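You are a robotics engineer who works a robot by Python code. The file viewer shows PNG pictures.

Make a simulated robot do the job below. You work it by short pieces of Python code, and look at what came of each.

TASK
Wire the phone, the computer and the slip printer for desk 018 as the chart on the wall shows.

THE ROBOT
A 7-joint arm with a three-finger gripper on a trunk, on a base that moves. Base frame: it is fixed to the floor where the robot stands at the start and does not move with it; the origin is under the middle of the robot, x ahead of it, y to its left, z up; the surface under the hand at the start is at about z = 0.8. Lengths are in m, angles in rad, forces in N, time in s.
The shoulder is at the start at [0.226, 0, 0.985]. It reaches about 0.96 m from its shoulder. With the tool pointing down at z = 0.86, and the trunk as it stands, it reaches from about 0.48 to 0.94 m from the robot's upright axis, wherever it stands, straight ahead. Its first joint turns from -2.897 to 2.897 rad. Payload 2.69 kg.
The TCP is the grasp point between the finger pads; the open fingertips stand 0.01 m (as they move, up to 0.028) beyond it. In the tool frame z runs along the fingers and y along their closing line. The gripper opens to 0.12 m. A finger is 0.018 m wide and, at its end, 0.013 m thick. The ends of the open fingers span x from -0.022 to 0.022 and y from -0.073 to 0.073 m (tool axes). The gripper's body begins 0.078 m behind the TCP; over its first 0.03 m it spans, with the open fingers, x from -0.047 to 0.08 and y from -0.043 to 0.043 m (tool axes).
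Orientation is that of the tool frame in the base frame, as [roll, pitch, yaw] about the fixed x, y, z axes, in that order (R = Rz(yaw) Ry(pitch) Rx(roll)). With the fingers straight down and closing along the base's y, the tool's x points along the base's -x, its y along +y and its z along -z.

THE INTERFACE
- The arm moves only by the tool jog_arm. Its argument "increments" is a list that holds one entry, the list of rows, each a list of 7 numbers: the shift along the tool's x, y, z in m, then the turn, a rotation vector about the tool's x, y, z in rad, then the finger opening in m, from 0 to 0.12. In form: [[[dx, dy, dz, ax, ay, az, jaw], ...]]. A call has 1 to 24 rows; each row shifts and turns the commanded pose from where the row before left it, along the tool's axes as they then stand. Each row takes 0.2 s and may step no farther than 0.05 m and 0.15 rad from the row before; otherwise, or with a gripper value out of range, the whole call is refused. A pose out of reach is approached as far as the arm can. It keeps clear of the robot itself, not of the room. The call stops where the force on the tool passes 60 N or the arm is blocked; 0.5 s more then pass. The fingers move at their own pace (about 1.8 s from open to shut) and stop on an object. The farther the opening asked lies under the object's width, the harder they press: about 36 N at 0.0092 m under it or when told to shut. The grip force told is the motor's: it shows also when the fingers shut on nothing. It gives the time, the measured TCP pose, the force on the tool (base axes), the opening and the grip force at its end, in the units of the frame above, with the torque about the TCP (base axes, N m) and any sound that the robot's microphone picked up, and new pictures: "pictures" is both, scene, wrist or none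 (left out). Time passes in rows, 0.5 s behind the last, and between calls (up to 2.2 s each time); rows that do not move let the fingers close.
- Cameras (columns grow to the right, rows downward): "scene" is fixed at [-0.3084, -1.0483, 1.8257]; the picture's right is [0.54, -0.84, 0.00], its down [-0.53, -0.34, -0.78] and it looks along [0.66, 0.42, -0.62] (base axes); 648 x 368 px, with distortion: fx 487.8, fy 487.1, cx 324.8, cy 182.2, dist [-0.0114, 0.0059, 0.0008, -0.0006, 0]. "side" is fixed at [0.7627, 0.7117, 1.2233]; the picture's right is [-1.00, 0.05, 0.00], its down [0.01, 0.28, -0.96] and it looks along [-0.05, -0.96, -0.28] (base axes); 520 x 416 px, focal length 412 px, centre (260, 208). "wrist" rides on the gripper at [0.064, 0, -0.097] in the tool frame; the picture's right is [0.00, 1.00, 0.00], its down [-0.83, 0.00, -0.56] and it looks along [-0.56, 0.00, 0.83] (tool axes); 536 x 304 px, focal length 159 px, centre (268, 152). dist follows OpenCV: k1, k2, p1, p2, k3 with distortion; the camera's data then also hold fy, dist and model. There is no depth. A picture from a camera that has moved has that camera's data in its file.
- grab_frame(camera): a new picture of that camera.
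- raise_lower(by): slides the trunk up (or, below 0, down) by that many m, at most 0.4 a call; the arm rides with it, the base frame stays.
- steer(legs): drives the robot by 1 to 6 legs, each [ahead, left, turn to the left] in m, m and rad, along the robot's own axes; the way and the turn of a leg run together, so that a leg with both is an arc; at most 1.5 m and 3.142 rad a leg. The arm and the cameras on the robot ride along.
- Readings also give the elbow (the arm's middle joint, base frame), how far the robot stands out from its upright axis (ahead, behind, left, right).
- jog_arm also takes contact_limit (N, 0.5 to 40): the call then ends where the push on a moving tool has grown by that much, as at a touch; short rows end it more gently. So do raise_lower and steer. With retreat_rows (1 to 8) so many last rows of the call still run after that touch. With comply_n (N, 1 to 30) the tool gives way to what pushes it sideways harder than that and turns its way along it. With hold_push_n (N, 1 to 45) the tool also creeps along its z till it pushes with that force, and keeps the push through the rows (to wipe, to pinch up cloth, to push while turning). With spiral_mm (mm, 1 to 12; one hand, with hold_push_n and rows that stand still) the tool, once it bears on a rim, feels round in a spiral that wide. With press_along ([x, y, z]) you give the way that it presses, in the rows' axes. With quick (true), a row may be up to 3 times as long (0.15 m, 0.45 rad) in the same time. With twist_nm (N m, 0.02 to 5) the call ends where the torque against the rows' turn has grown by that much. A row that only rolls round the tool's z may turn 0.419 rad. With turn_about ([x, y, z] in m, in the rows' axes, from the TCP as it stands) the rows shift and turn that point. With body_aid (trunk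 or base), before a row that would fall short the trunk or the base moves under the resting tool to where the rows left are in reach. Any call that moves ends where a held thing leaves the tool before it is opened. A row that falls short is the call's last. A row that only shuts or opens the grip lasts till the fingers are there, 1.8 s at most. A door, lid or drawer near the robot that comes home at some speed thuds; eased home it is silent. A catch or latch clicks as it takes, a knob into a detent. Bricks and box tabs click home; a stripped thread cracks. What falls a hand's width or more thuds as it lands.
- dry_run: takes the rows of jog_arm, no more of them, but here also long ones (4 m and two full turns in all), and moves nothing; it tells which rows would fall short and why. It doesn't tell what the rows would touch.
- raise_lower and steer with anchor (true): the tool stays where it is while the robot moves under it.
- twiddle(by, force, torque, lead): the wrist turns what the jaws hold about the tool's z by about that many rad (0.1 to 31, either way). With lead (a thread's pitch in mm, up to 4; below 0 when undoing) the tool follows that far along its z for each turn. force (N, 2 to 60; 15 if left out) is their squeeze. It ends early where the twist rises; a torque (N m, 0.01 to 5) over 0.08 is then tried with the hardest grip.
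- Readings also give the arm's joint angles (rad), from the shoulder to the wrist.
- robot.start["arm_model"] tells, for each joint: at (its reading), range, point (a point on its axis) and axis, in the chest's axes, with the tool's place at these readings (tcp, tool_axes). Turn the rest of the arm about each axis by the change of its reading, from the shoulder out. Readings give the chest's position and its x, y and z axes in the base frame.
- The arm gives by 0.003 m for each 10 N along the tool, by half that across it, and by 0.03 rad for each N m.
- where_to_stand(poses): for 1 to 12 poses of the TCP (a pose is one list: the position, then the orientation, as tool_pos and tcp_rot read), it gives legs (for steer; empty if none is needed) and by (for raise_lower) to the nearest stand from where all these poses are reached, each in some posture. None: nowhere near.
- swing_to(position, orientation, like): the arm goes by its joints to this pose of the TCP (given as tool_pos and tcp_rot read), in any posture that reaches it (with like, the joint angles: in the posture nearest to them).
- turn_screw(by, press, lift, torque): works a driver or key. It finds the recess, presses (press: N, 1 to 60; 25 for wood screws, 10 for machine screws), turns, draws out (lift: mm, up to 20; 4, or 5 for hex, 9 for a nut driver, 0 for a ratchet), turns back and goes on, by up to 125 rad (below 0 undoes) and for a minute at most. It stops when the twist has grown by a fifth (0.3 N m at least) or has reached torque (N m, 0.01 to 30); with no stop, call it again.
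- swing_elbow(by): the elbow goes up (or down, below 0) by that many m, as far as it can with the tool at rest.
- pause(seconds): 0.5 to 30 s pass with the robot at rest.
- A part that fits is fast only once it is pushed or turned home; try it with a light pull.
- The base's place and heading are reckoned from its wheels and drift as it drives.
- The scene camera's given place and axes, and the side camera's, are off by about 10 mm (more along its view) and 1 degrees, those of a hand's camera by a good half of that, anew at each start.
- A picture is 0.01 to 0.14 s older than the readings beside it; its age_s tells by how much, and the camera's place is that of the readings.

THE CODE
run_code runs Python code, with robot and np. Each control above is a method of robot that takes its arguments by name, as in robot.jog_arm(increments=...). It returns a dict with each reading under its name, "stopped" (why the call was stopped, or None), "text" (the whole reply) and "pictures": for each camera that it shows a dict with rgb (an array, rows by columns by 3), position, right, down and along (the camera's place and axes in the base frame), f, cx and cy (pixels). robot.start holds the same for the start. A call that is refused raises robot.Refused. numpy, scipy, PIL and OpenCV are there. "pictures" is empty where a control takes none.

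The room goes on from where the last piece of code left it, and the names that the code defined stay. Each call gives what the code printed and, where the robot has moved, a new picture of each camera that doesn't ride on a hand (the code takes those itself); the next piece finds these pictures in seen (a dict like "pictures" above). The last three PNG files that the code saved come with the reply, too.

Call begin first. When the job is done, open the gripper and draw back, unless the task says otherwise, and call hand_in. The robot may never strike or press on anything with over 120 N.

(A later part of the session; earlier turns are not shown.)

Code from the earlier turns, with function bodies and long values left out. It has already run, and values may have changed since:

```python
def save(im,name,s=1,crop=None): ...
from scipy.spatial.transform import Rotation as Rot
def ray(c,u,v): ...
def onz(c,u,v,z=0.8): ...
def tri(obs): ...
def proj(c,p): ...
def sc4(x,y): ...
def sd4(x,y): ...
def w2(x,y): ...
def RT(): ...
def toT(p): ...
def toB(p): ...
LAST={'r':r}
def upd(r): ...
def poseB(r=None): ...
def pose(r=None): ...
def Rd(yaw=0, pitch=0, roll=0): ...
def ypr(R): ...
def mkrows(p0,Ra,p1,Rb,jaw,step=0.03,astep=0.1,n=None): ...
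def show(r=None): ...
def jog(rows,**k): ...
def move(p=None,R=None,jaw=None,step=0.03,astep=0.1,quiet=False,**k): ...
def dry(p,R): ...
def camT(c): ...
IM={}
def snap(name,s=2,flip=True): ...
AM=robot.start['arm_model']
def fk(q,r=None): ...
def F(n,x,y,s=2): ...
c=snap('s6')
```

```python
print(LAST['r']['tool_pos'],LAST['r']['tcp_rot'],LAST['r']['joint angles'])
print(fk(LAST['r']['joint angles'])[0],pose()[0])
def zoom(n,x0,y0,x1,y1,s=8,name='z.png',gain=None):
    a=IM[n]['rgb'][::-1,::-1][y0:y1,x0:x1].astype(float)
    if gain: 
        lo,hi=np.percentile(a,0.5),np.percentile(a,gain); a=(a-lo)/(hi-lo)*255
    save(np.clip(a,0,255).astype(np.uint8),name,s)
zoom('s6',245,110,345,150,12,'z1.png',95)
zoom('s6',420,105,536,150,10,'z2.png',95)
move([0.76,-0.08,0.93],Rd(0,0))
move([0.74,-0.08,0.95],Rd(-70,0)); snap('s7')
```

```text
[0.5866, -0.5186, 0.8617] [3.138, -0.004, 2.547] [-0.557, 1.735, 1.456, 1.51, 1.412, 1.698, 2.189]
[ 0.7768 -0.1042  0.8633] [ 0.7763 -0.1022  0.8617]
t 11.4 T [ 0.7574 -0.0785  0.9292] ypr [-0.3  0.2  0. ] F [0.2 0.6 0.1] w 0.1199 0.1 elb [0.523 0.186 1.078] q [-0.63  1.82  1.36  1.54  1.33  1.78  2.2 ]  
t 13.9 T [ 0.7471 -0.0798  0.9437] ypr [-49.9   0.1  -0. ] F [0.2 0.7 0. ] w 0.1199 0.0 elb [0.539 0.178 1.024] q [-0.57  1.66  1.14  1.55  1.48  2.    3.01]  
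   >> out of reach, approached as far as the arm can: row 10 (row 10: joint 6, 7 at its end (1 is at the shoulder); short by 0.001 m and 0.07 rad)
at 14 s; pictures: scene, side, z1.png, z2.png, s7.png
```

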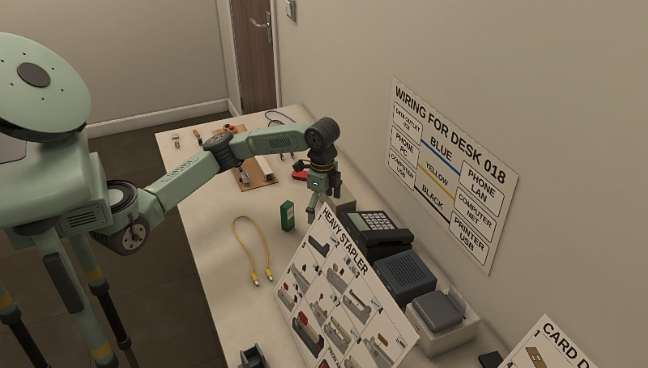

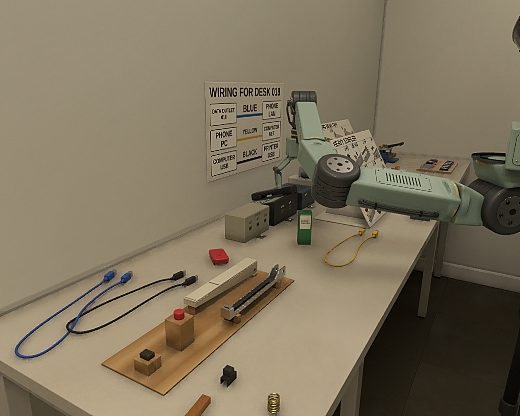

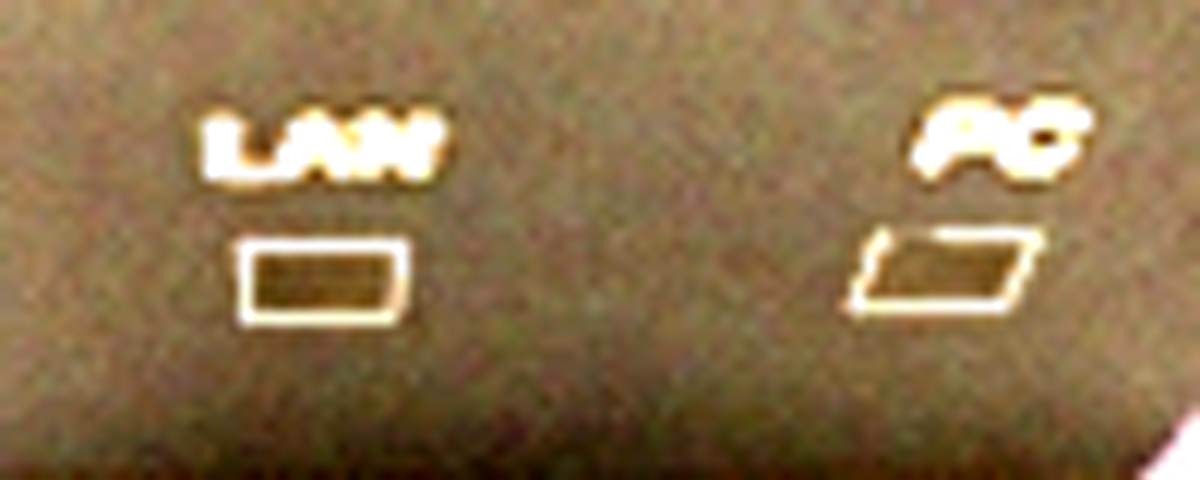

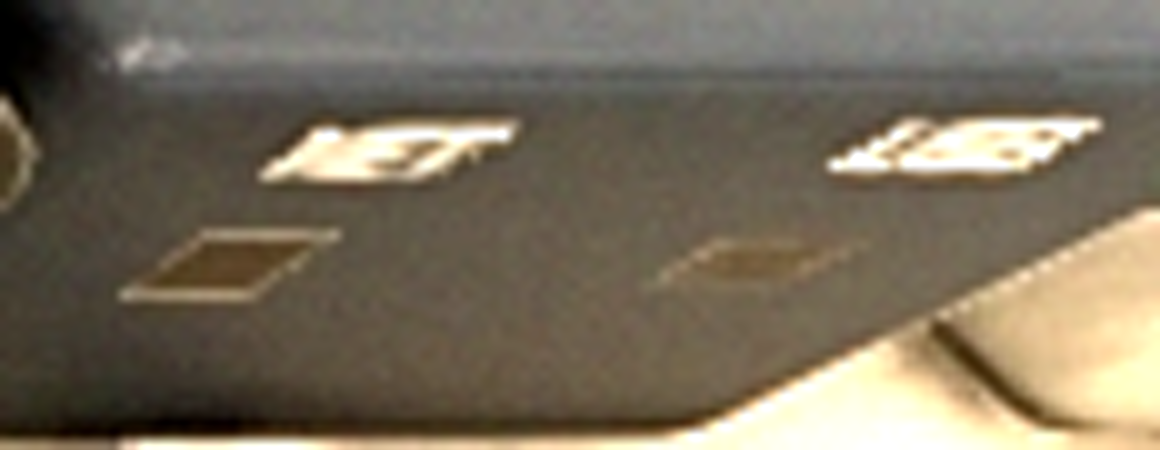

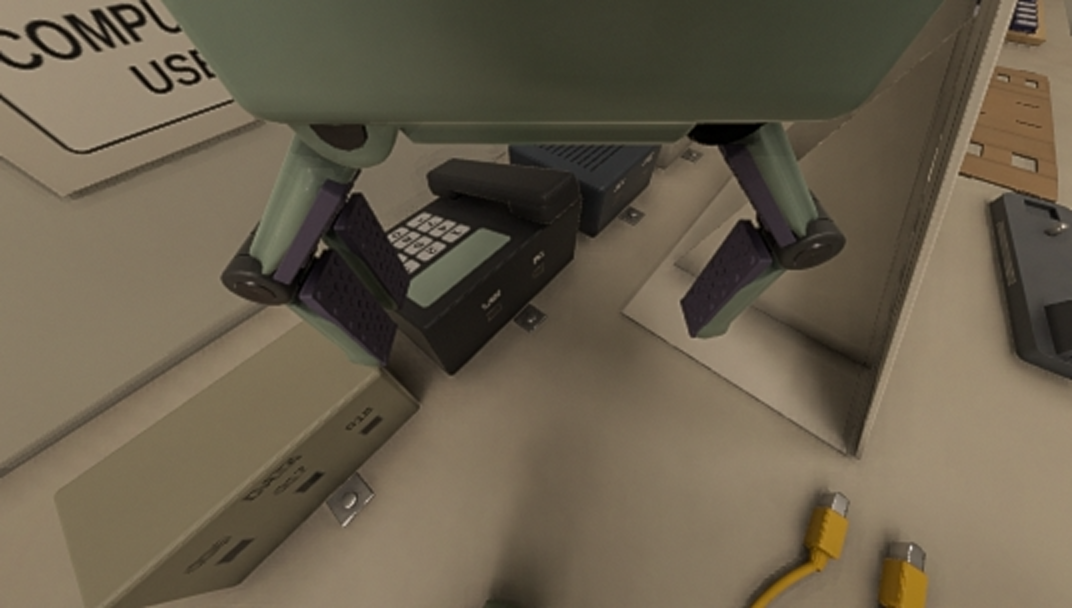

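```python
def onp(c,u,v,ax,val):
    o,d=ray(c,u,v); return o+d*(val-o[ax])/d[ax]
print('wedge corner',tri([F('s2',780,367),F('s3',979,476),F('s6',904,442),F('s7',675,265)]))
print('base corner',tri([F('s2',704,361),F('s3',853,462),F('s4',932,444),F('s5',931,420),F('s6',721,421),F('s7',623,314)]))
for n,x,y in [('s6',1070,459),('s3',1070,492),('s2',893,352),('s7',795,124)]: print(n,onp(*F(n,x,y),1,-0.286))
print('018',tri([F('s2',535,295),F('s3',581,353),F('s4',592,313),F('s5',526,262),F('s7',372,425)]))
print('017',tri([F('s2',501,295),F('s3',527,353),F('s4',525,313),F('s5',446,262),F('s7',310,482)]))
print('LAN',tri([F('s4',771,311),F('s6',544,267),F('s7',493,312)]))
print('PC',tri([F('s4',860,311),F('s5',847,262),F('s6',648,265),F('s7',538,270)]))
print('NET',onp(*F('s6',886,263),0,0.822),'USB',onp(*F('s6',991,262),0,0.822))
print('comp top',onp(*F('s6',950,226),0,0.822),'phone top',onp(*F('s6',550,198),0,0.822),'outlet top',onp(*F('s5',500,200),0,0.822))
print('printer top corner',onp(*F('s2',913,277),0,0.822))
print('handset',tri([F('s4',1040,262),F('s7',545,222)]))
move([0.70,-0.06,0.98],Rd(0,0))
```

```text
wedge corner (array([ 0.7399, -0.282 ,  0.7975]), [0.0034, 0.0019, 0.0032, 0.0049])
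base corner (array([ 0.7501, -0.1997,  0.7925]), [0.002, 0.0006, 0.001, 0.0025, 0.0024, 0.0061])
s6 [ 0.728  -0.286   0.8392]
s3 [ 0.7297 -0.286   0.8327]
s2 [ 0.7061 -0.286   0.9155]
s7 [ 0.7137 -0.286   0.942 ]
018 (array([0.8232, 0.003 , 0.8247]), [0.0023, 0.0006, 0.0009, 0.002, 0.0048])
017 (array([0.8221, 0.0459, 0.8259]), [0.0023, 0.0008, 0.0012, 0.002, 0.0047])
LAN (array([ 0.82  , -0.1095,  0.8305]), [0.0025, 0.0011, 0.0034])
PC (array([ 0.8213, -0.165 ,  0.8296]), [0.0013, 0.002, 0.0017, 0.004])
NET [ 0.822  -0.2874  0.8316] USB [ 0.822  -0.3412  0.8323]
comp top [ 0.822  -0.2932  0.8571] phone top [ 0.822  -0.1102  0.8729] outlet top [0.822  0.0151 0.8663]
printer top corner [ 0.822  -0.4239  0.8682]
handset (array([ 0.7942, -0.1465,  0.9109]), [0.0015, 0.0015])
t 16.1 T [ 0.6988 -0.058   0.979 ] ypr [0.1 0.2 0.2] F [ 0.4 -0.1  0.3] w 0.1199 0.0 elb [0.48  0.215 1.123] q [-0.78  1.95  1.28  1.69  1.15  1.79  2.14]
at 16 s; pictures: scene, side
```

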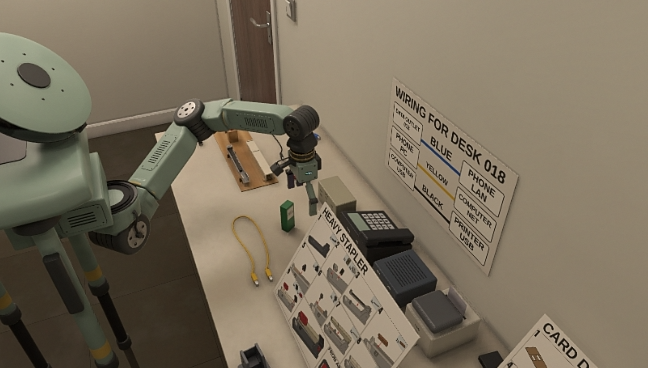

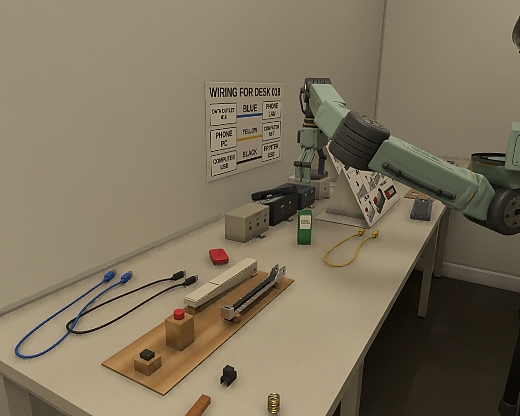

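```python
move([0.58,-0.09,0.98],Rd(0,0))
move([0.58,-0.09,0.845],Rd(0,0)); snap('y1')
```

```text
t 17.6 T [ 0.5794 -0.0915  0.9836] ypr [ 0.  -0.2  0.1] F [-0.1  0.7 -0.1] w 0.1199 0.1 elb [0.453 0.238 1.142] q [-0.88  1.99  1.13  2.04  0.99  1.74  1.86]  
t 19.0 T [ 0.5798 -0.0914  0.8426] ypr [-0.  -0.1 -0.2] F [-0.2 -1.  -0.8] w 0.1199 0.0 elb [0.466 0.255 1.081] q [-0.89  1.84  1.4   2.23  1.26  1.53  1.8 ]
at 19 s; pictures: scene, side, y1.png
```

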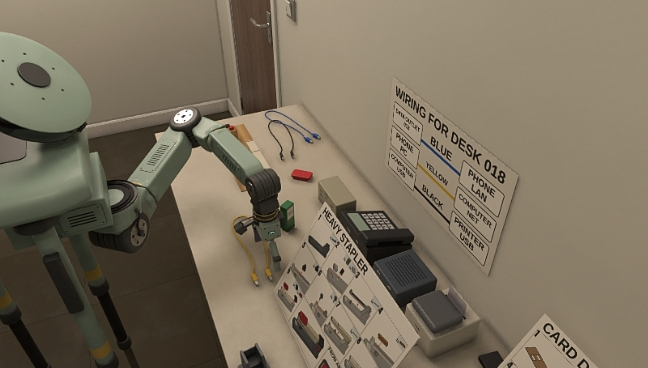

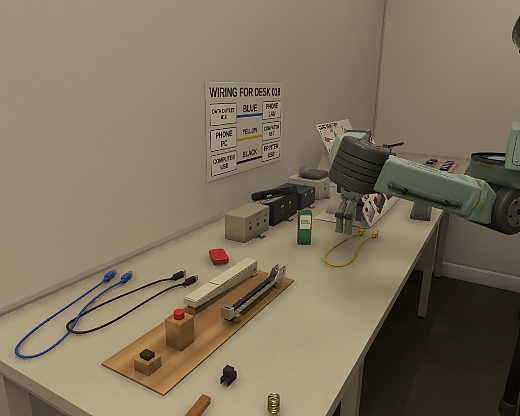

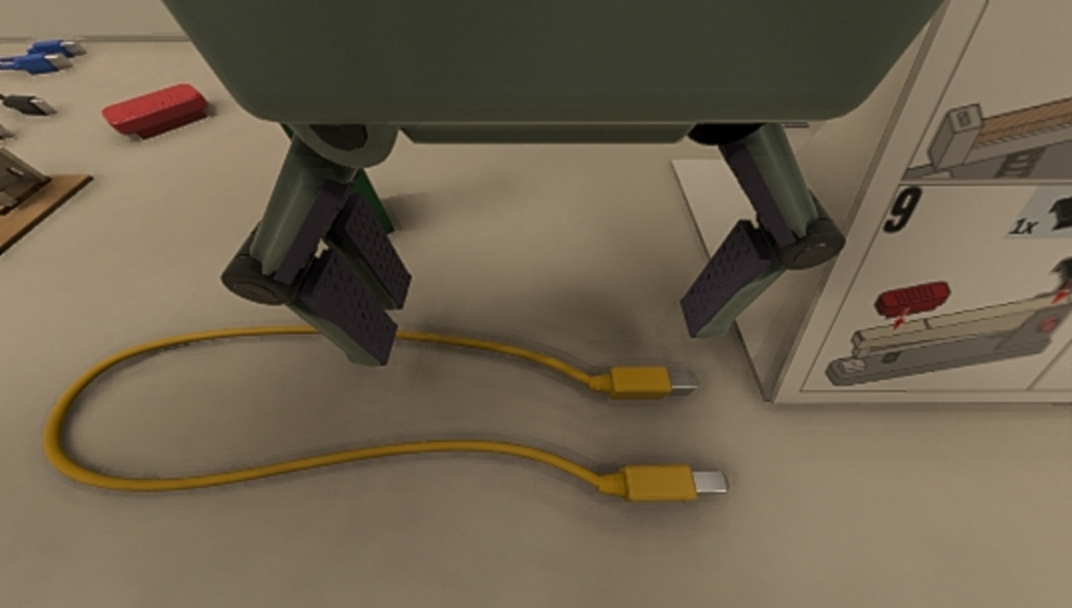

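```python
zoom('y1',285,170,375,260,10,'z1.png')
for x,y,z in [(624,465,0.812),(692,465,0.812),(696,500,0.812),(627,500,0.812),(727,472,0.81),(729,492,0.81),(600,484,0.806),(610,367,0.812),(668,367,0.812),(672,394,0.812),(697,380,0.81)]: print((x,y),onz(*F('y1',x,y),z))
pts=[(600,484),(540,456),(480,446),(400,450),(300,467),(200,482),(130,486),(75,474),(52,440),(65,400),(120,358),(200,336),(300,330),(400,336),(500,346),(560,366),(590,382)]
Q=np.array([onz(*F('y1',x,y),0.8025) for x,y in pts]); print(np.linalg.norm(np.diff(Q,axis=0),axis=1).sum()); print(Q[[0,8,-1]])
move([0.50,-0.09,0.86],Rd(0,0),jaw=0.06)
move([0.52,-0.15,0.86],Rd(45,20)); snap('y2')
```

```text
(624, 465) [ 0.5316 -0.1243  0.812 ]
(692, 465) [ 0.5318 -0.1493  0.812 ]
(696, 500) [ 0.5208 -0.1478  0.812 ]
(627, 500) [ 0.5207 -0.1237  0.812 ]
(727, 472) [ 0.5297 -0.1625  0.81  ]
(729, 492) [ 0.5233 -0.1612  0.81  ]
(600, 484) [ 0.526  -0.1159  0.806 ]
(610, 367) [ 0.5699 -0.124   0.812 ]
(668, 367) [ 0.57   -0.1492  0.812 ]
(672, 394) [ 0.5581 -0.1481  0.812 ]
(697, 380) [ 0.565  -0.1612  0.81  ]
0.4968914218728946
[[ 0.5262 -0.1165  0.8025]
 [ 0.541   0.1058  0.8025]
 [ 0.5666 -0.1163  0.8025]]
t 20.1 T [ 0.4994 -0.0881  0.861 ] ypr [-0.1  0.2 -0. ] F [-0.1 -0.1 -0.1] w 0.0601 0.2 elb [0.442 0.266 1.1  ] q [-0.97  1.88  1.26  2.44  1.14  1.52  1.65]  
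t 22.3 T [ 0.5239 -0.1509  0.8609] ypr [45.  19.9  0. ] F [-0.4  0.1 -0.4] w 0.0601 0.0 elb [0.522 0.145 1.128] q [-0.54  1.98  1.39  2.37  1.33  1.7   0.54]
at 22 s; pictures: scene, side, z1.png, y2.png
```

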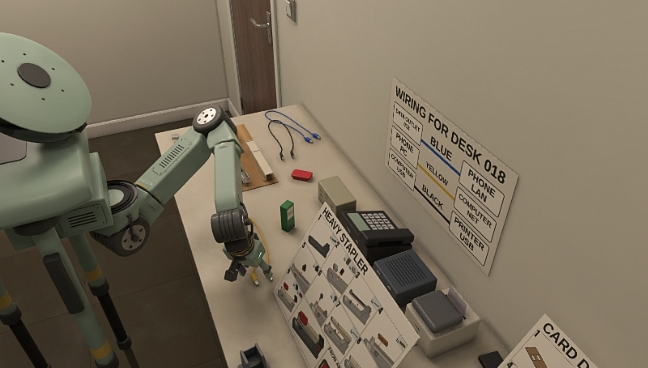

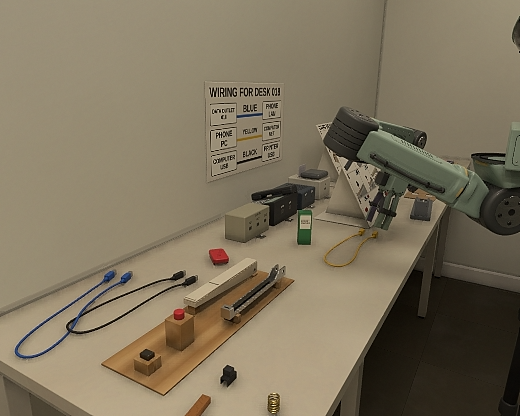

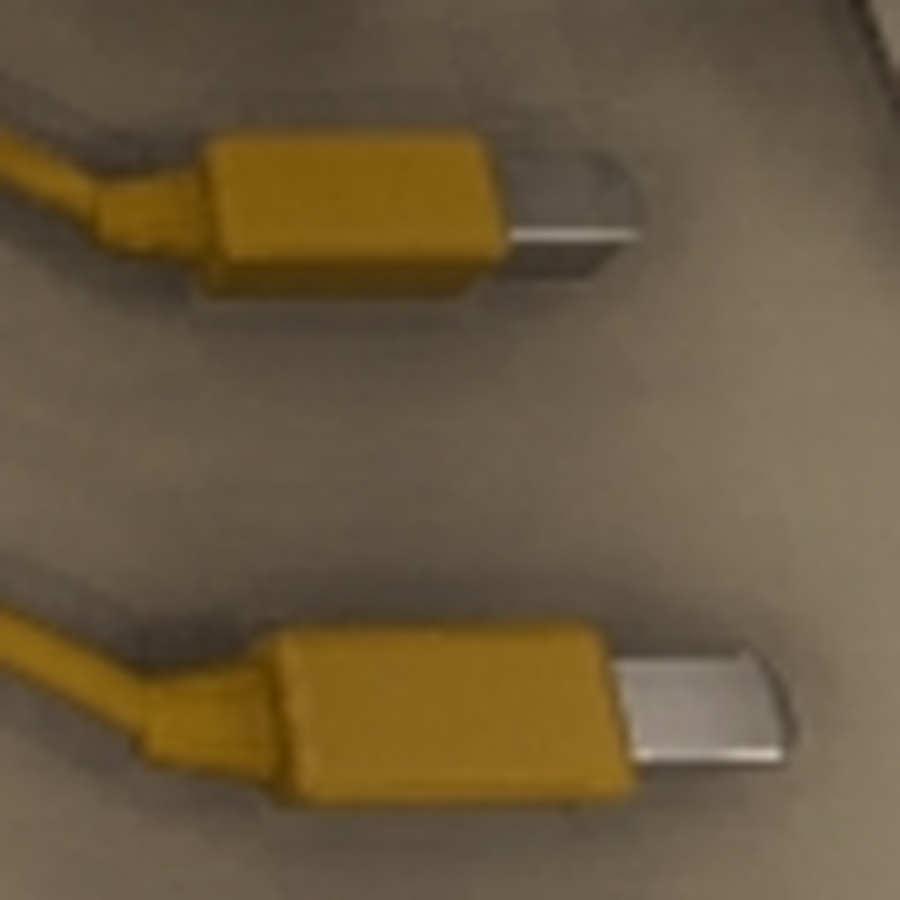

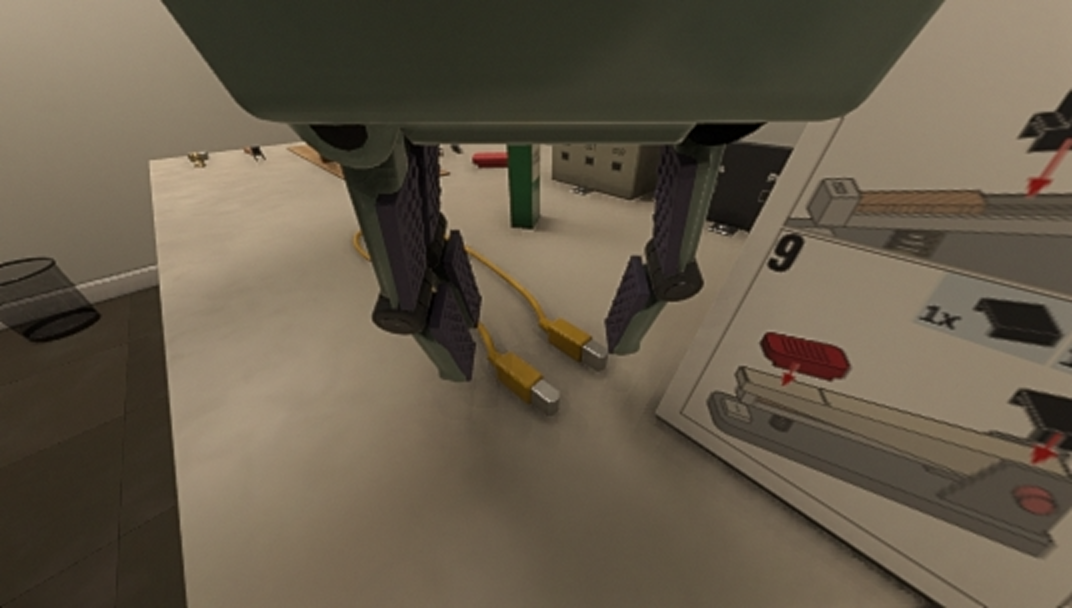

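```python
zoom('y2',235,150,315,215,12,'z1.png')
move([0.50,-0.15,0.85],Rd(55,35),jaw=0.09); snap('y3')
zoom('y3',215,150,335,250,10,'z2.png')
```

```text
t 23.5 T [ 0.4987 -0.152   0.8495] ypr [54.9 34.8 -0.3] F [-0.8  0.3  0. ] w 0.0899 0.1 elb [0.545 0.065 1.141] q [-0.28  2.04  1.55  2.38  1.32  1.86  0.15]
at 23 s; pictures: scene, side, z1.png, y3.png, z2.png
```

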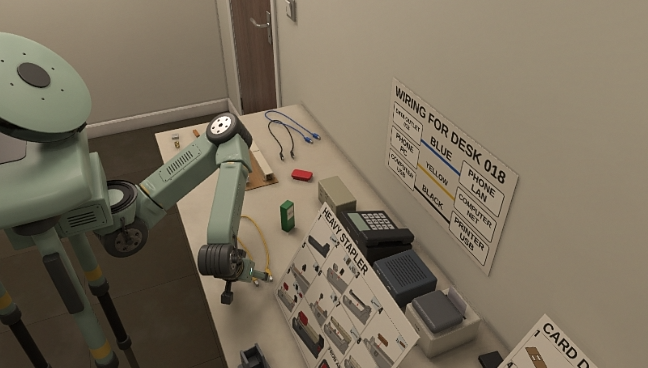

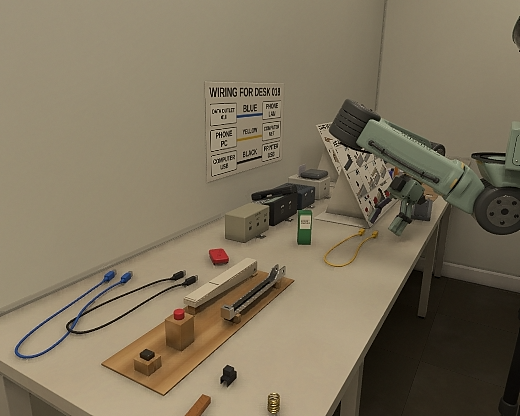

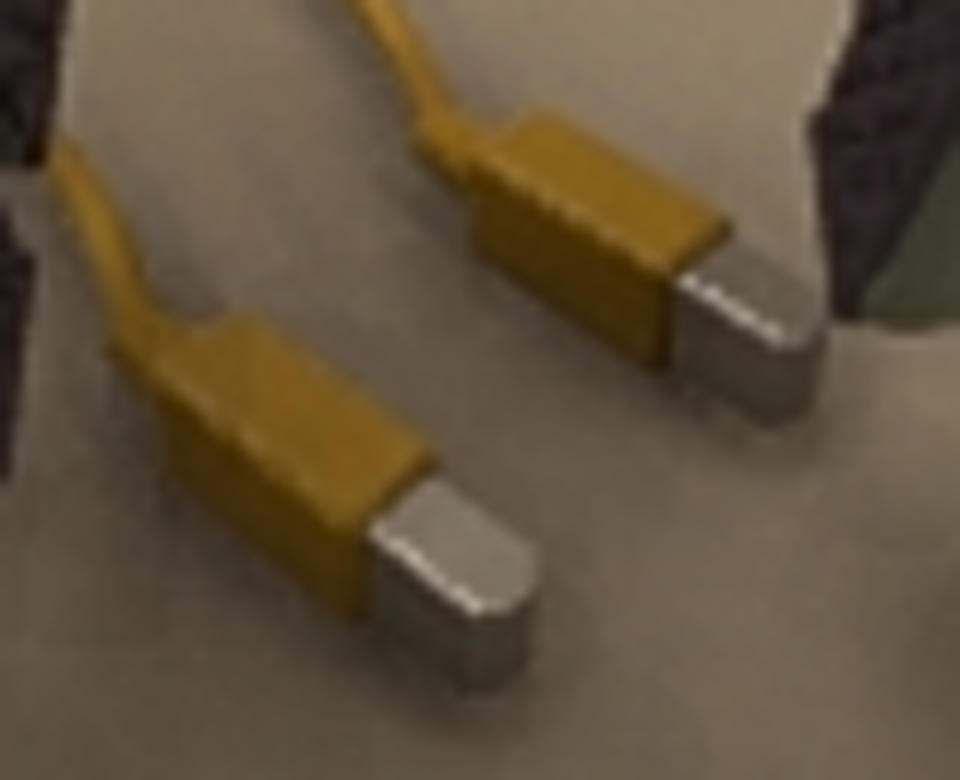

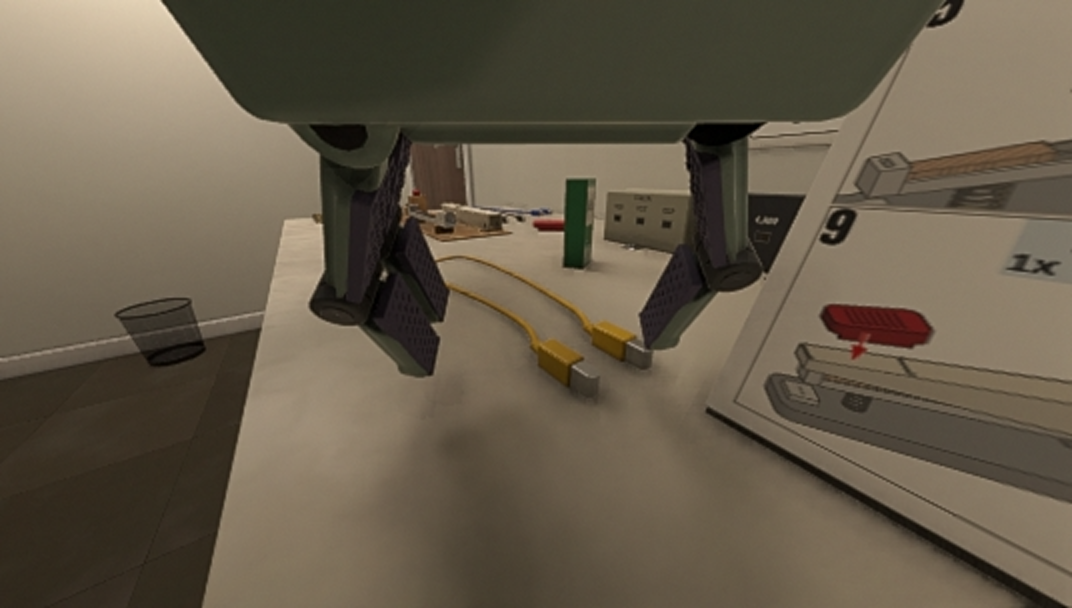

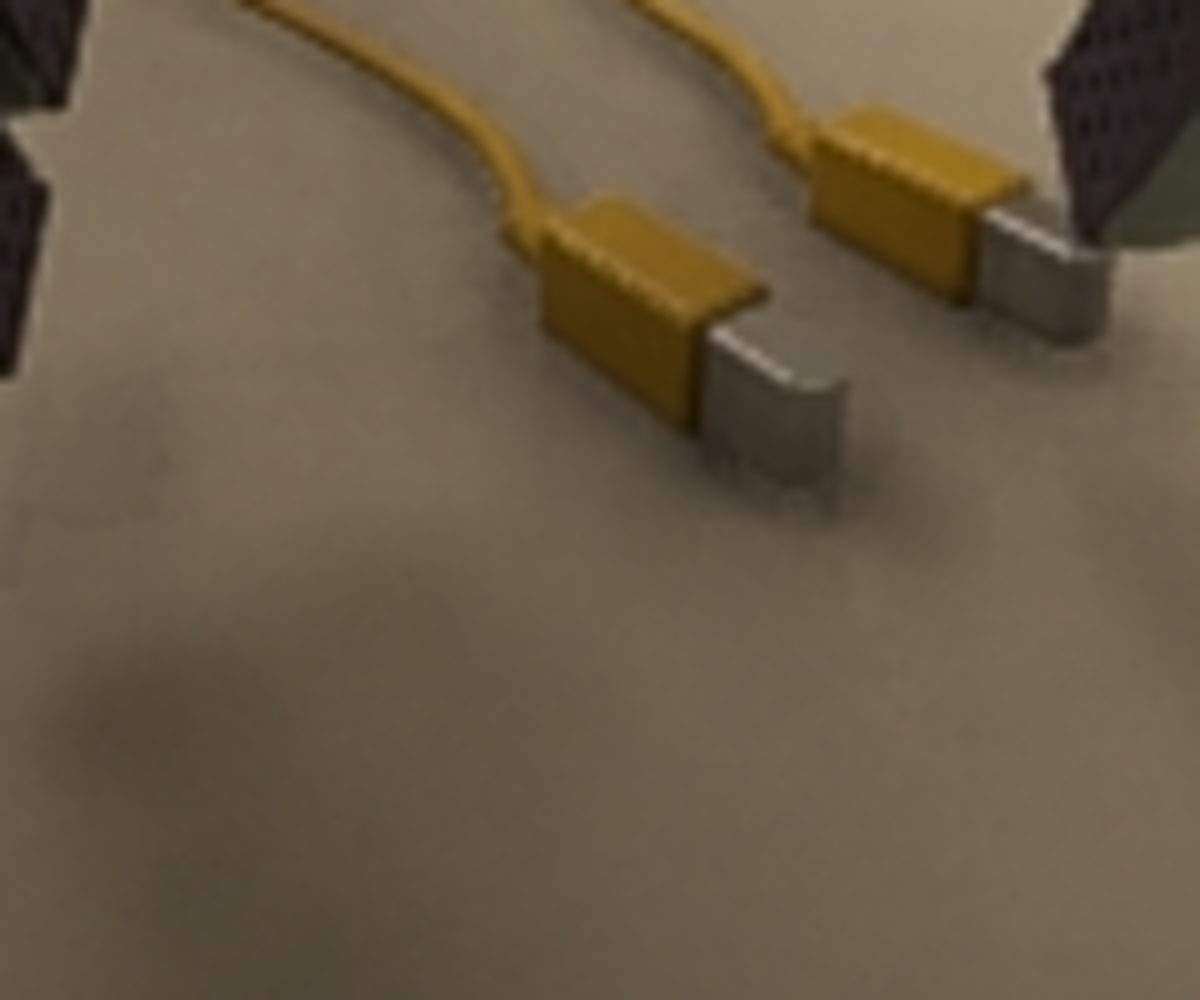

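```python
def Z(n,x,y,x0,y0,s): return (IM[n],536-(x0+x/s),304-(y0+y/s))
Y1=lambda x,y:Z('y1',x,y,285,170,10);Y2=lambda x,y:Z('y2',x,y,235,150,12);Y3=lambda x,y:Z('y3',x,y,215,150,10)
for nm,ob in dict(
 bodyFrontNear=[Y1(635,795),Y2(345,530),Y3(695,325)],
 bodyFrontFar=[Y1(600,628),Y2(440,460),Y3(770,288)],
 bodyBackNear=[Y1(290,803),Y2(160,365),Y3(545,225)],
 bodyBackFar=[Y1(268,630),Y2(245,312),Y3(612,195)],
 tipBaseNear=[Y1(635,762),Y2(370,522),Y3(712,330)],
 tipNear=[Y1(780,760),Y2(478,612),Y3(795,385)],
 tipFar=[Y1(750,655),Y2(540,555),Y3(848,372)],
 botFrontNear=[Y2(350,620),Y3(692,437)],
 tipbot=[Y2(470,688),Y3(790,488)],
 p2FrontNear=[Y1(505,258),Y2(660,272),Y3(965,208)],
 p2FrontNearBot=[Y1(465,297),Y2(655,372),Y3(962,308)],
 p2FrontFar=[Y1(482,135),Y2(732,225),Y3(1030,180)],
 ).items(): print(nm,tri(ob))
S5=lambda x,y:Z('s5',x,y,170,80,6)
print('018',onp(*S5(521,290),0,0.822),onp(*S5(595,324),0,0.822))
S6=lambda x,y:Z('s6',x,y,245,110,12)
print('LAN',onp(*S6(243,245),0,0.822),onp(*S6(408,245),0,0.822),onp(*S6(398,318),0,0.822))
S6b=lambda x,y:Z('s6',x,y,420,105,10)
print('NET',onp(*S6b(205,233),0,0.822),onp(*S6b(338,233),0,0.822),onp(*S6b(255,297),0,0.822))
print('USB',onp(*S6b(715,243),0,0.822),onp(*S6b(860,243),0,0.822),onp(*S6b(790,283),0,0.822))
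```

```text
bodyFrontNear (array([ 0.5209, -0.1476,  0.814 ]), [0.0002, 0.0008, 0.0007])
bodyFrontFar (array([ 0.5308, -0.1476,  0.8144]), [0.0004, 0.0012, 0.0011])
bodyBackNear (array([ 0.521 , -0.1241,  0.8138]), [0.0007, 0.0011, 0.0006])
bodyBackFar (array([ 0.5307, -0.1238,  0.8139]), [0.0004, 0.0013, 0.0013])
tipBaseNear (array([ 0.5228, -0.1482,  0.8134]), [0.0002, 0.0006, 0.0007])
tipNear (array([ 0.5231, -0.1589,  0.8129]), [0.0003, 0.0011, 0.001])
tipFar (array([ 0.5298, -0.1589,  0.8124]), [0.0001, 0.0009, 0.0008])
botFrontNear (array([ 0.5201, -0.1488,  0.8036]), [0.0003, 0.0003])
tipbot (array([ 0.5221, -0.1599,  0.8041]), [0.0004, 0.0004])
p2FrontNear (array([ 0.5585, -0.1471,  0.8148]), [0.0004, 0.001, 0.0007])
p2FrontNearBot (array([ 0.5588, -0.1479,  0.8029]), [0.0003, 0.0009, 0.0007])
p2FrontFar (array([ 0.5687, -0.1474,  0.8148]), [0.0003, 0.0012, 0.001])
018 [0.822  0.0113 0.8305] [ 0.822  -0.0016  0.8215]
LAN [ 0.822  -0.1014  0.8335] [ 0.822  -0.1157  0.8335] [ 0.822  -0.1153  0.8235]
NET [ 0.822  -0.2804  0.8365] [ 0.822  -0.2939  0.8365] [ 0.822  -0.2948  0.8263]
USB [ 0.822  -0.334   0.8349] [ 0.822  -0.3488  0.8349] [ 0.822  -0.3492  0.8286]
at 23 s; pictures: none, as the robot has not moved
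```

```python
move([0.50,-0.12,0.97],Rd(55,15),jaw=0.09)
move([0.76,0.26,0.97],Rd(70,10)); snap('b1')
move([0.80,0.32,0.87],Rd(70,15)); snap('b2')
```

```text
t 24.9 T [ 0.5003 -0.1186  0.9703] ypr [55.3 14.8  0.5] F [-0.2  0.2 -0.5] w 0.0899 0.0 elb [0.499 0.187 1.13 ] q [-0.67  1.96  1.03  2.27  1.04  1.93  0.47]  
t 28.5 T [0.7622 0.2578 0.9709] ypr [69.6 10.1 -0.1] F [ 0.5  0.6 -0.7] w 0.0899 0.1 elb [0.408 0.292 1.097] q [-1.09  1.88  1.35  1.35  1.49  1.83  1.66]  
t 30.0 T [0.7977 0.3206 0.8678] ypr [70.1 15.   0.3] F [-0.3 -0.1  0.2] w 0.0899 0.1 elb [0.422 0.302 1.047] q [-1.07  1.76  1.51  1.27  1.67  1.65  1.75]
at 30 s; pictures: scene, side, b1.png, b2.png
```

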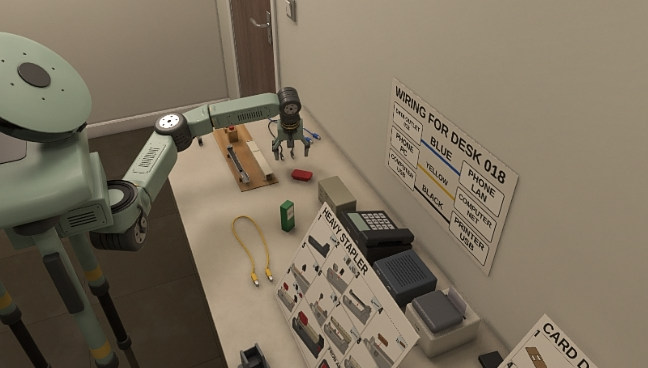

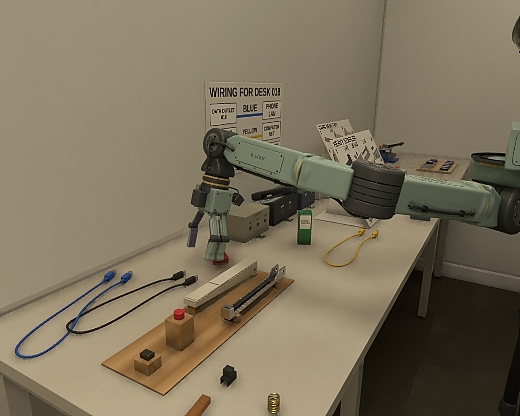

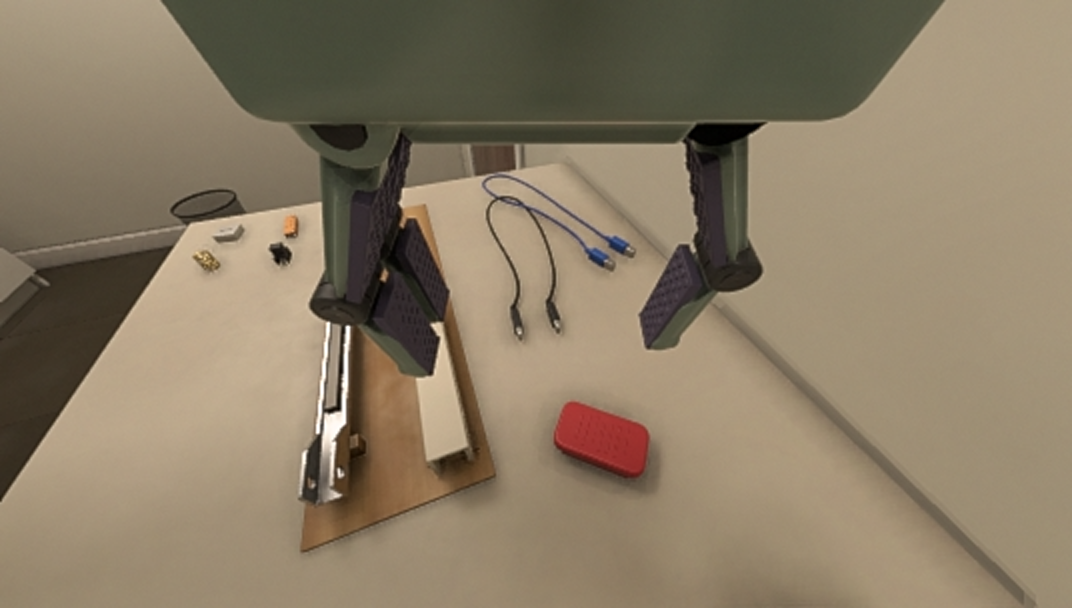

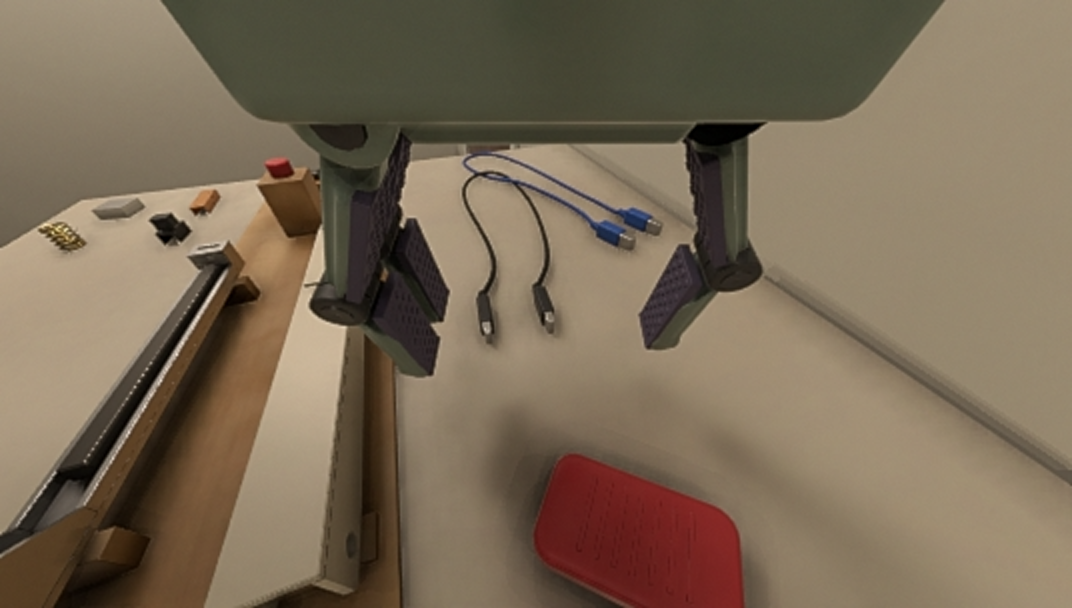

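```python
zoom('b2',220,65,340,180,8,'z1.png')
dry([0.83,0.42,0.85],Rd(70,20))
move([0.83,0.42,0.85],Rd(70,20),jaw=0.12); snap('b3')
zoom('b3',200,100,360,260,6,'z2.png')
```

```text
every row is in reach
t 31.2 T [0.8287 0.4203 0.8527] ypr [70.  19.8 -0.2] F [ 0.2 -0.1  0.1] w 0.1201 0.0 elb [0.445 0.287 1.036] q [-0.99  1.73  1.58  0.93  1.75  1.52  2.  ]
at 31 s; pictures: scene, side, z1.png, b3.png, z2.png
```

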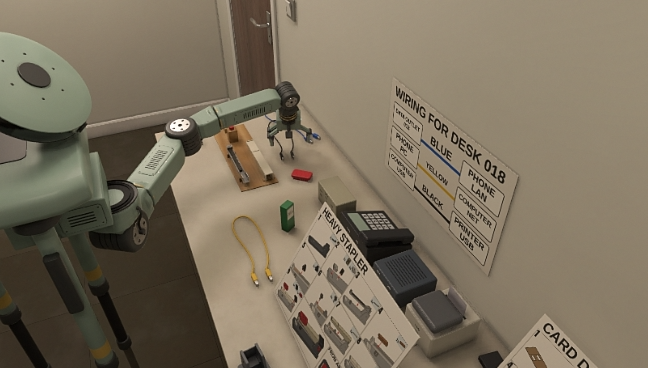

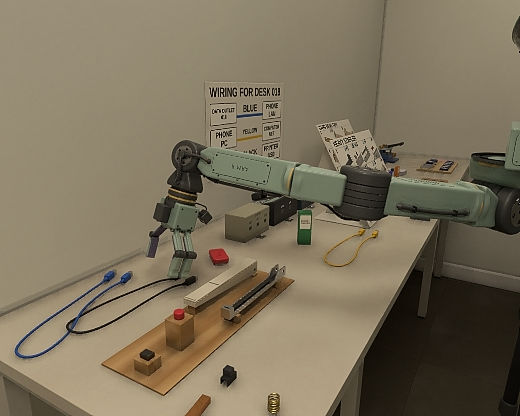

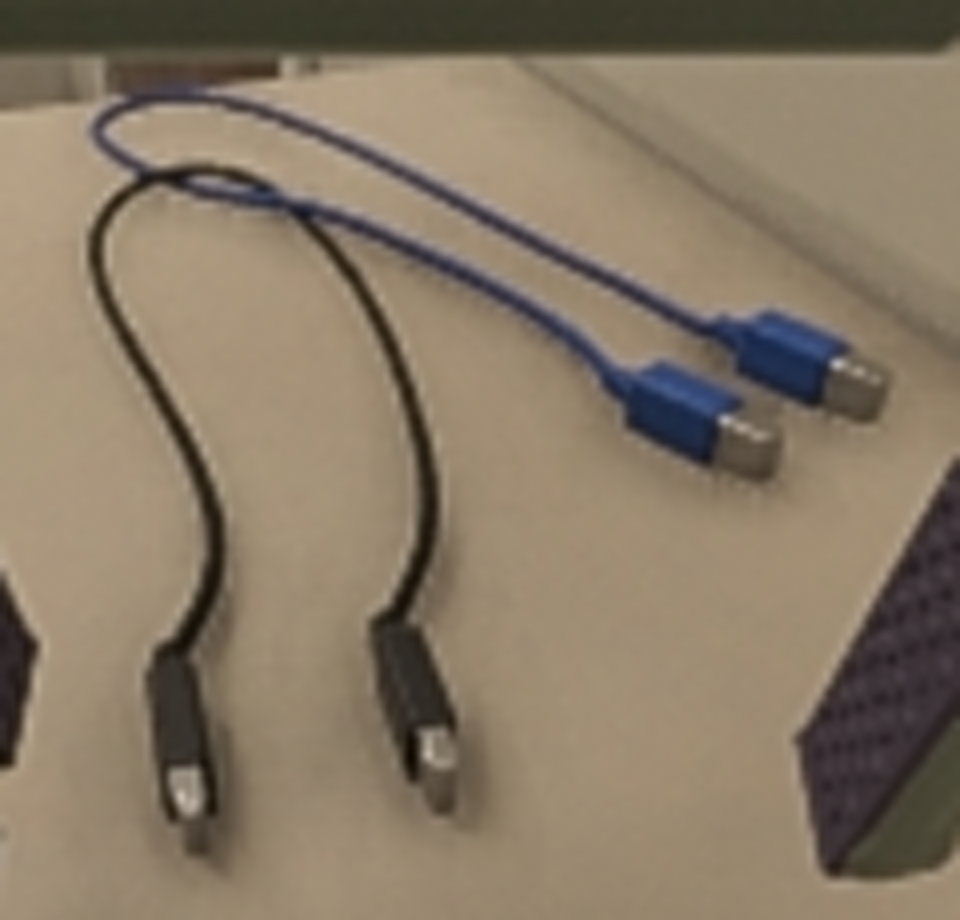

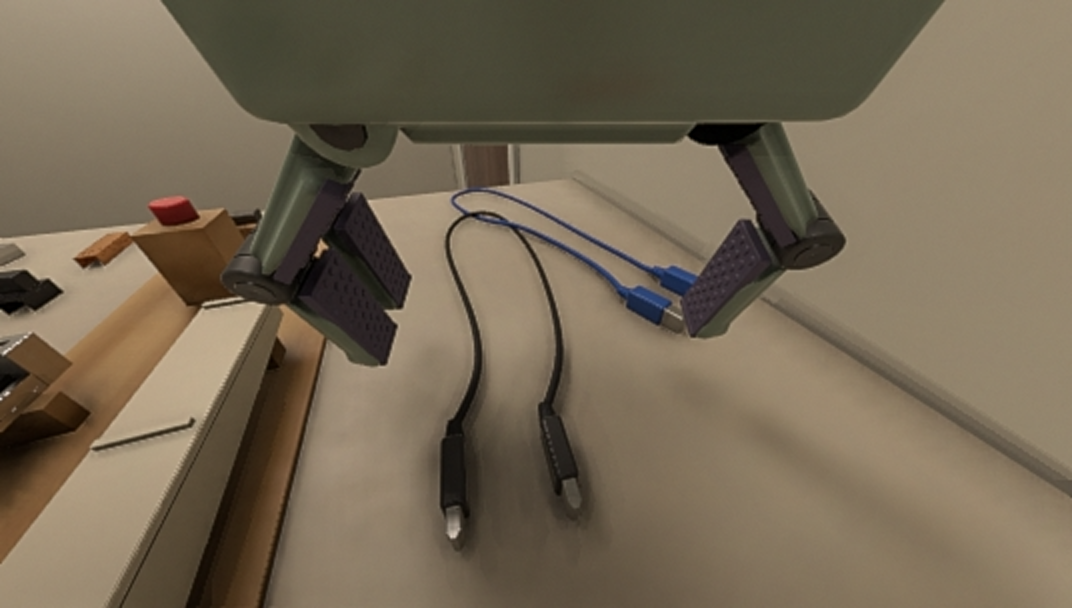

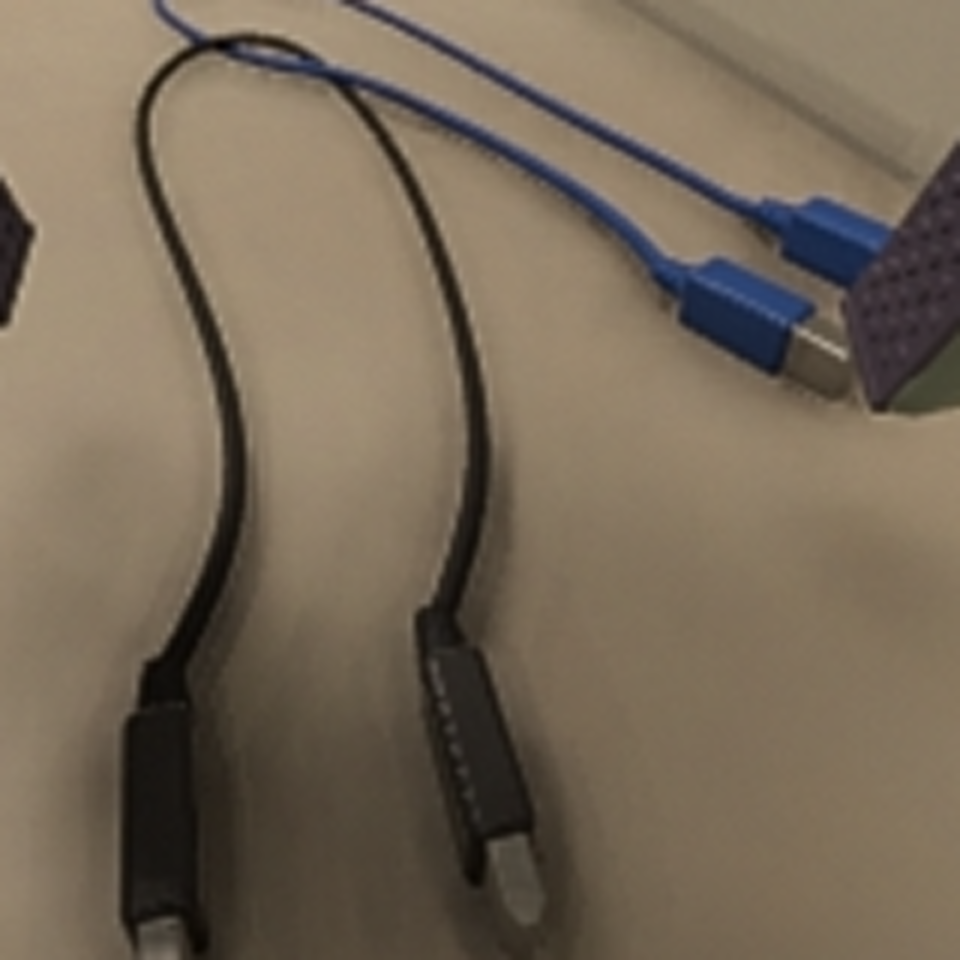

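```python
B2=lambda x,y:Z('b2',x,y,220,65,8);B3=lambda x,y:Z('b3',x,y,200,100,6)
print('blkA rear top',tri([B2(170,672),B3(157,708)]),'front top',tri([B2(187,765),B3(165,918)]))
print('blkB rear top',tri([B2(400,632),B3(455,648)]),'front top',tri([B2(432,727),B3(507,835)]))
print('blue1 rear top',tri([B2(660,365),B3(715,260)]),'front top',tri([B2(730,405),B3(803,315)]))
print('blue2 front top',onz(*B2(840,350),0.814),'rear',onz(*B2(760,315),0.814))
move([0.74,0.25,0.99],Rd(60,5),jaw=0.06)
from scipy.optimize import least_squares
AX=[np.array(a)/np.linalg.norm(a) for a in AM['axis']];PT=[np.array(p) for p in AM['point']];RNG=np.array(AM['range'])
def fkc(q):
    T=np.eye(4);pts=[];axs=[]
    for i in range(7):
        pts.append((T@np.r_[PT[i],1])[:3]);axs.append(T[:3,:3]@AX[i])
        Rm=Rot.from_rotvec(AX[i]*(q[i]-AM['at'][i])).as_matrix();M=np.eye(4);M[:3,:3]=Rm;M[:3,3]=PT[i]-Rm@PT[i]
        T=T@M
    return (T@np.r_[AM['tcp'],1])[:3],T[:3,:3]@np.array(AM['tool_axes']).T,pts,axs
def ik(p,R,base,zc,elbz,q0):
    C=Rot.from_euler('z',base[2]).as_matrix();cp=np.r_[base[0],base[1],zc]+C@np.array([0.127,0,0])
    def res(q):
        t,Rt,pts,_=fkc(q)
        return np.r_[(cp+C@t-p)*10,Rot.from_matrix((C@Rt).T@R).as_rotvec()*3,((cp+C@pts[3])[2]-elbz)*0.3]
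    s=least_squares(res,np.clip(q0,RNG[:,0]+.03,RNG[:,1]-.03),bounds=(RNG[:,0]+.02,RNG[:,1]-.02))
    t,Rt,pts,axs=fkc(s.x)
    return s.x,np.linalg.norm(s.fun[:6]),[cp+C@x for x in pts],[C@x for x in axs]
def segd(p1,p2,q1,q2):
    t=np.linspace(0,1,60)[:,None];A=p1+(p2-p1)*t;d=q2-q1
    u=np.clip((A-q1)@d/(d@d),0,1)[:,None];D=np.linalg.norm(A-(q1+u*d),axis=1);return D.min(),float(t[D.argmin()][0])
E1=np.array([0.71,-0.197,1.058]);E2=np.array([0.71,-0.622,1.058])
for base in [(0.06,0,0),(0.06,-0.15,0),(0.06,-0.3,0),(0.12,-0.15,0),(0.12,-0.3,0)]:
  for b in (-0.29,-0.48):
    for pit in (0,-8):
      q,e,pts,axs=ik(np.array([0.775,b,0.853]),Rd(0,pit),base,1.036,1.35,[-0.3,2.0,0.8,1.5,0.8,1.7,2.3])
      W=pts[5];Ef=W-axs[4]*0.36
      print(base,b,pit,q.round(2),round(e,3),'elb',pts[3].round(3),'W',W.round(3),'clear',np.round(segd(W,Ef,E1,E2),3))
```

```text
blkA rear top (array([0.7901, 0.4111, 0.8032]), [0.0007, 0.0007]) front top (array([0.7874, 0.3832, 0.8071]), [0.0004, 0.0004])
blkB rear top (array([0.831 , 0.4055, 0.8047]), [0.0004, 0.0004]) front top (array([0.8268, 0.3792, 0.806 ]), [0.0003, 0.0003])
blue1 rear top (array([0.9243, 0.4793, 0.8049]), [0.0002, 0.0002]) front top (array([0.9262, 0.4522, 0.8078]), [0.0002, 0.0002])
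blue2 front top [0.9561 0.4563 0.814 ] rear [0.9491 0.4782 0.814 ]
t 33.3 T [0.7436 0.2501 0.9879] ypr [60.2  5.5  0.2] F [ 0.3 -0.5  0.3] w 0.0599 0.2 elb [0.4   0.296 1.102] q [-1.12  1.89  1.31  1.35  1.4   1.86  1.82]  
(0.06, 0, 0) -0.29 0 [-0.1   2.14  2.12  1.52  0.91  1.15  2.03] 0.0 elb [0.601 0.    1.216] W [ 0.775 -0.29   1.088] clear [0.068 0.119]
(0.06, 0, 0) -0.29 -8 [-0.02  2.14  2.24  1.39  0.69  1.22  2.2 ] 0.0 elb [ 0.602 -0.021  1.213] W [ 0.808 -0.29   1.086] clear [0.084 0.237]
(0.06, 0, 0) -0.48 0 [0.55 2.   2.55 0.84 0.56 1.29 2.15] 0.003 elb [ 0.567 -0.193  1.16 ] W [ 0.775 -0.48   1.088] clear [0.057 0.203]
(0.06, 0, 0) -0.48 -8 [0.58 1.89 2.55 0.59 0.46 1.48 2.25] 0.006 elb [ 0.57  -0.209  1.121] W [ 0.807 -0.48   1.086] clear [0.054 0.373]
(0.06, -0.15, 0) -0.29 0 [-0.53  2.14  1.95  1.77  1.03  1.15  2.13] 0.0 elb [ 0.571 -0.022  1.22 ] W [ 0.775 -0.29   1.088] clear [0.065 0.136]
(0.06, -0.15, 0) -0.29 -8 [-0.46  2.14  2.04  1.65  0.85  1.23  2.27] 0.0 elb [ 0.58  -0.042  1.218] W [ 0.808 -0.29   1.086] clear [0.081 0.237]
(0.06, -0.15, 0) -0.48 0 [0.04 2.14 2.2  1.42 0.84 1.15 2.04] 0.0 elb [ 0.599 -0.19   1.214] W [ 0.775 -0.48   1.088] clear [0.067 0.119]
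(0.06, -0.15, 0) -0.48 -8 [0.12 2.14 2.35 1.29 0.6  1.23 2.22] 0.0 elb [ 0.597 -0.213  1.21 ] W [ 0.808 -0.48   1.086] clear [0.083 0.254]
(0.06, -0.3, 0) -0.29 0 [-0.88  2.14  1.91  1.85  1.06  1.14  2.39] 0.0 elb [ 0.509 -0.083  1.221] W [ 0.775 -0.29   1.088] clear [0.06  0.136]
(0.06, -0.3, 0) -0.29 -8 [-0.79  2.14  1.99  1.72  0.91  1.25  2.5 ] 0.0 elb [ 0.528 -0.103  1.219] W [ 0.808 -0.29   1.086] clear [0.074 0.237]
(0.06, -0.3, 0) -0.48 0 [-0.42  2.14  1.98  1.72  1.01  1.15  2.09] 0.0 elb [ 0.583 -0.203  1.219] W [ 0.775 -0.48   1.088] clear [0.066 0.119]
(0.06, -0.3, 0) -0.48 -8 [-0.35  2.14  2.07  1.6   0.82  1.22  2.23] 0.0 elb [ 0.59  -0.222  1.217] W [ 0.808 -0.48   1.086] clear [0.083 0.237]
(0.12, -0.15, 0) -0.29 0 [-0.63  2.14  1.83  1.98  1.1   1.14  1.97] 0.0 elb [0.615 0.005 1.224] W [ 0.775 -0.29   1.088] clear [0.069 0.102]
(0.12, -0.15, 0) -0.29 -8 [-0.58  2.14  1.9   1.87  0.94  1.21  2.11] 0.0 elb [ 0.624 -0.01   1.222] W [ 0.808 -0.29   1.086] clear [0.089 0.237]
(0.12, -0.15, 0) -0.48 0 [-0.06  2.14  2.03  1.64  0.97  1.15  1.83] 0.0 elb [ 0.659 -0.163  1.218] W [ 0.775 -0.48   1.088] clear [0.071 0.034]
(0.12, -0.15, 0) -0.48 -8 [-0.01  2.14  2.12  1.53  0.77  1.2   2.  ] 0.0 elb [ 0.66  -0.176  1.216] W [ 0.808 -0.48   1.086] clear [0.094 0.203]
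(0.12, -0.3, 0) -0.29 0 [-1.03  2.14  1.79  2.06  1.12  1.14  2.27] 0.0 elb [ 0.535 -0.056  1.225] W [ 0.775 -0.29   1.088] clear [0.062 0.136]
(0.12, -0.3, 0) -0.29 -8 [-0.94  2.14  1.86  1.95  0.99  1.23  2.37] 0.0 elb [ 0.555 -0.07   1.223] W [ 0.808 -0.29   1.086] clear [0.078 0.237]
(0.12, -0.3, 0) -0.48 0 [-0.52  2.14  1.86  1.93  1.09  1.14  1.92] 0.0 elb [ 0.631 -0.177  1.223] W [ 0.775 -0.48   1.088] clear [0.07  0.085]
(0.12, -0.3, 0) -0.48 -8 [-0.47  2.14  1.93  1.82  0.91  1.2   2.06] 0.0 elb [ 0.638 -0.19   1.221] W [ 0.808 -0.48   1.086] clear [0.091 0.22 ]
at 33 s; pictures: scene, side
```

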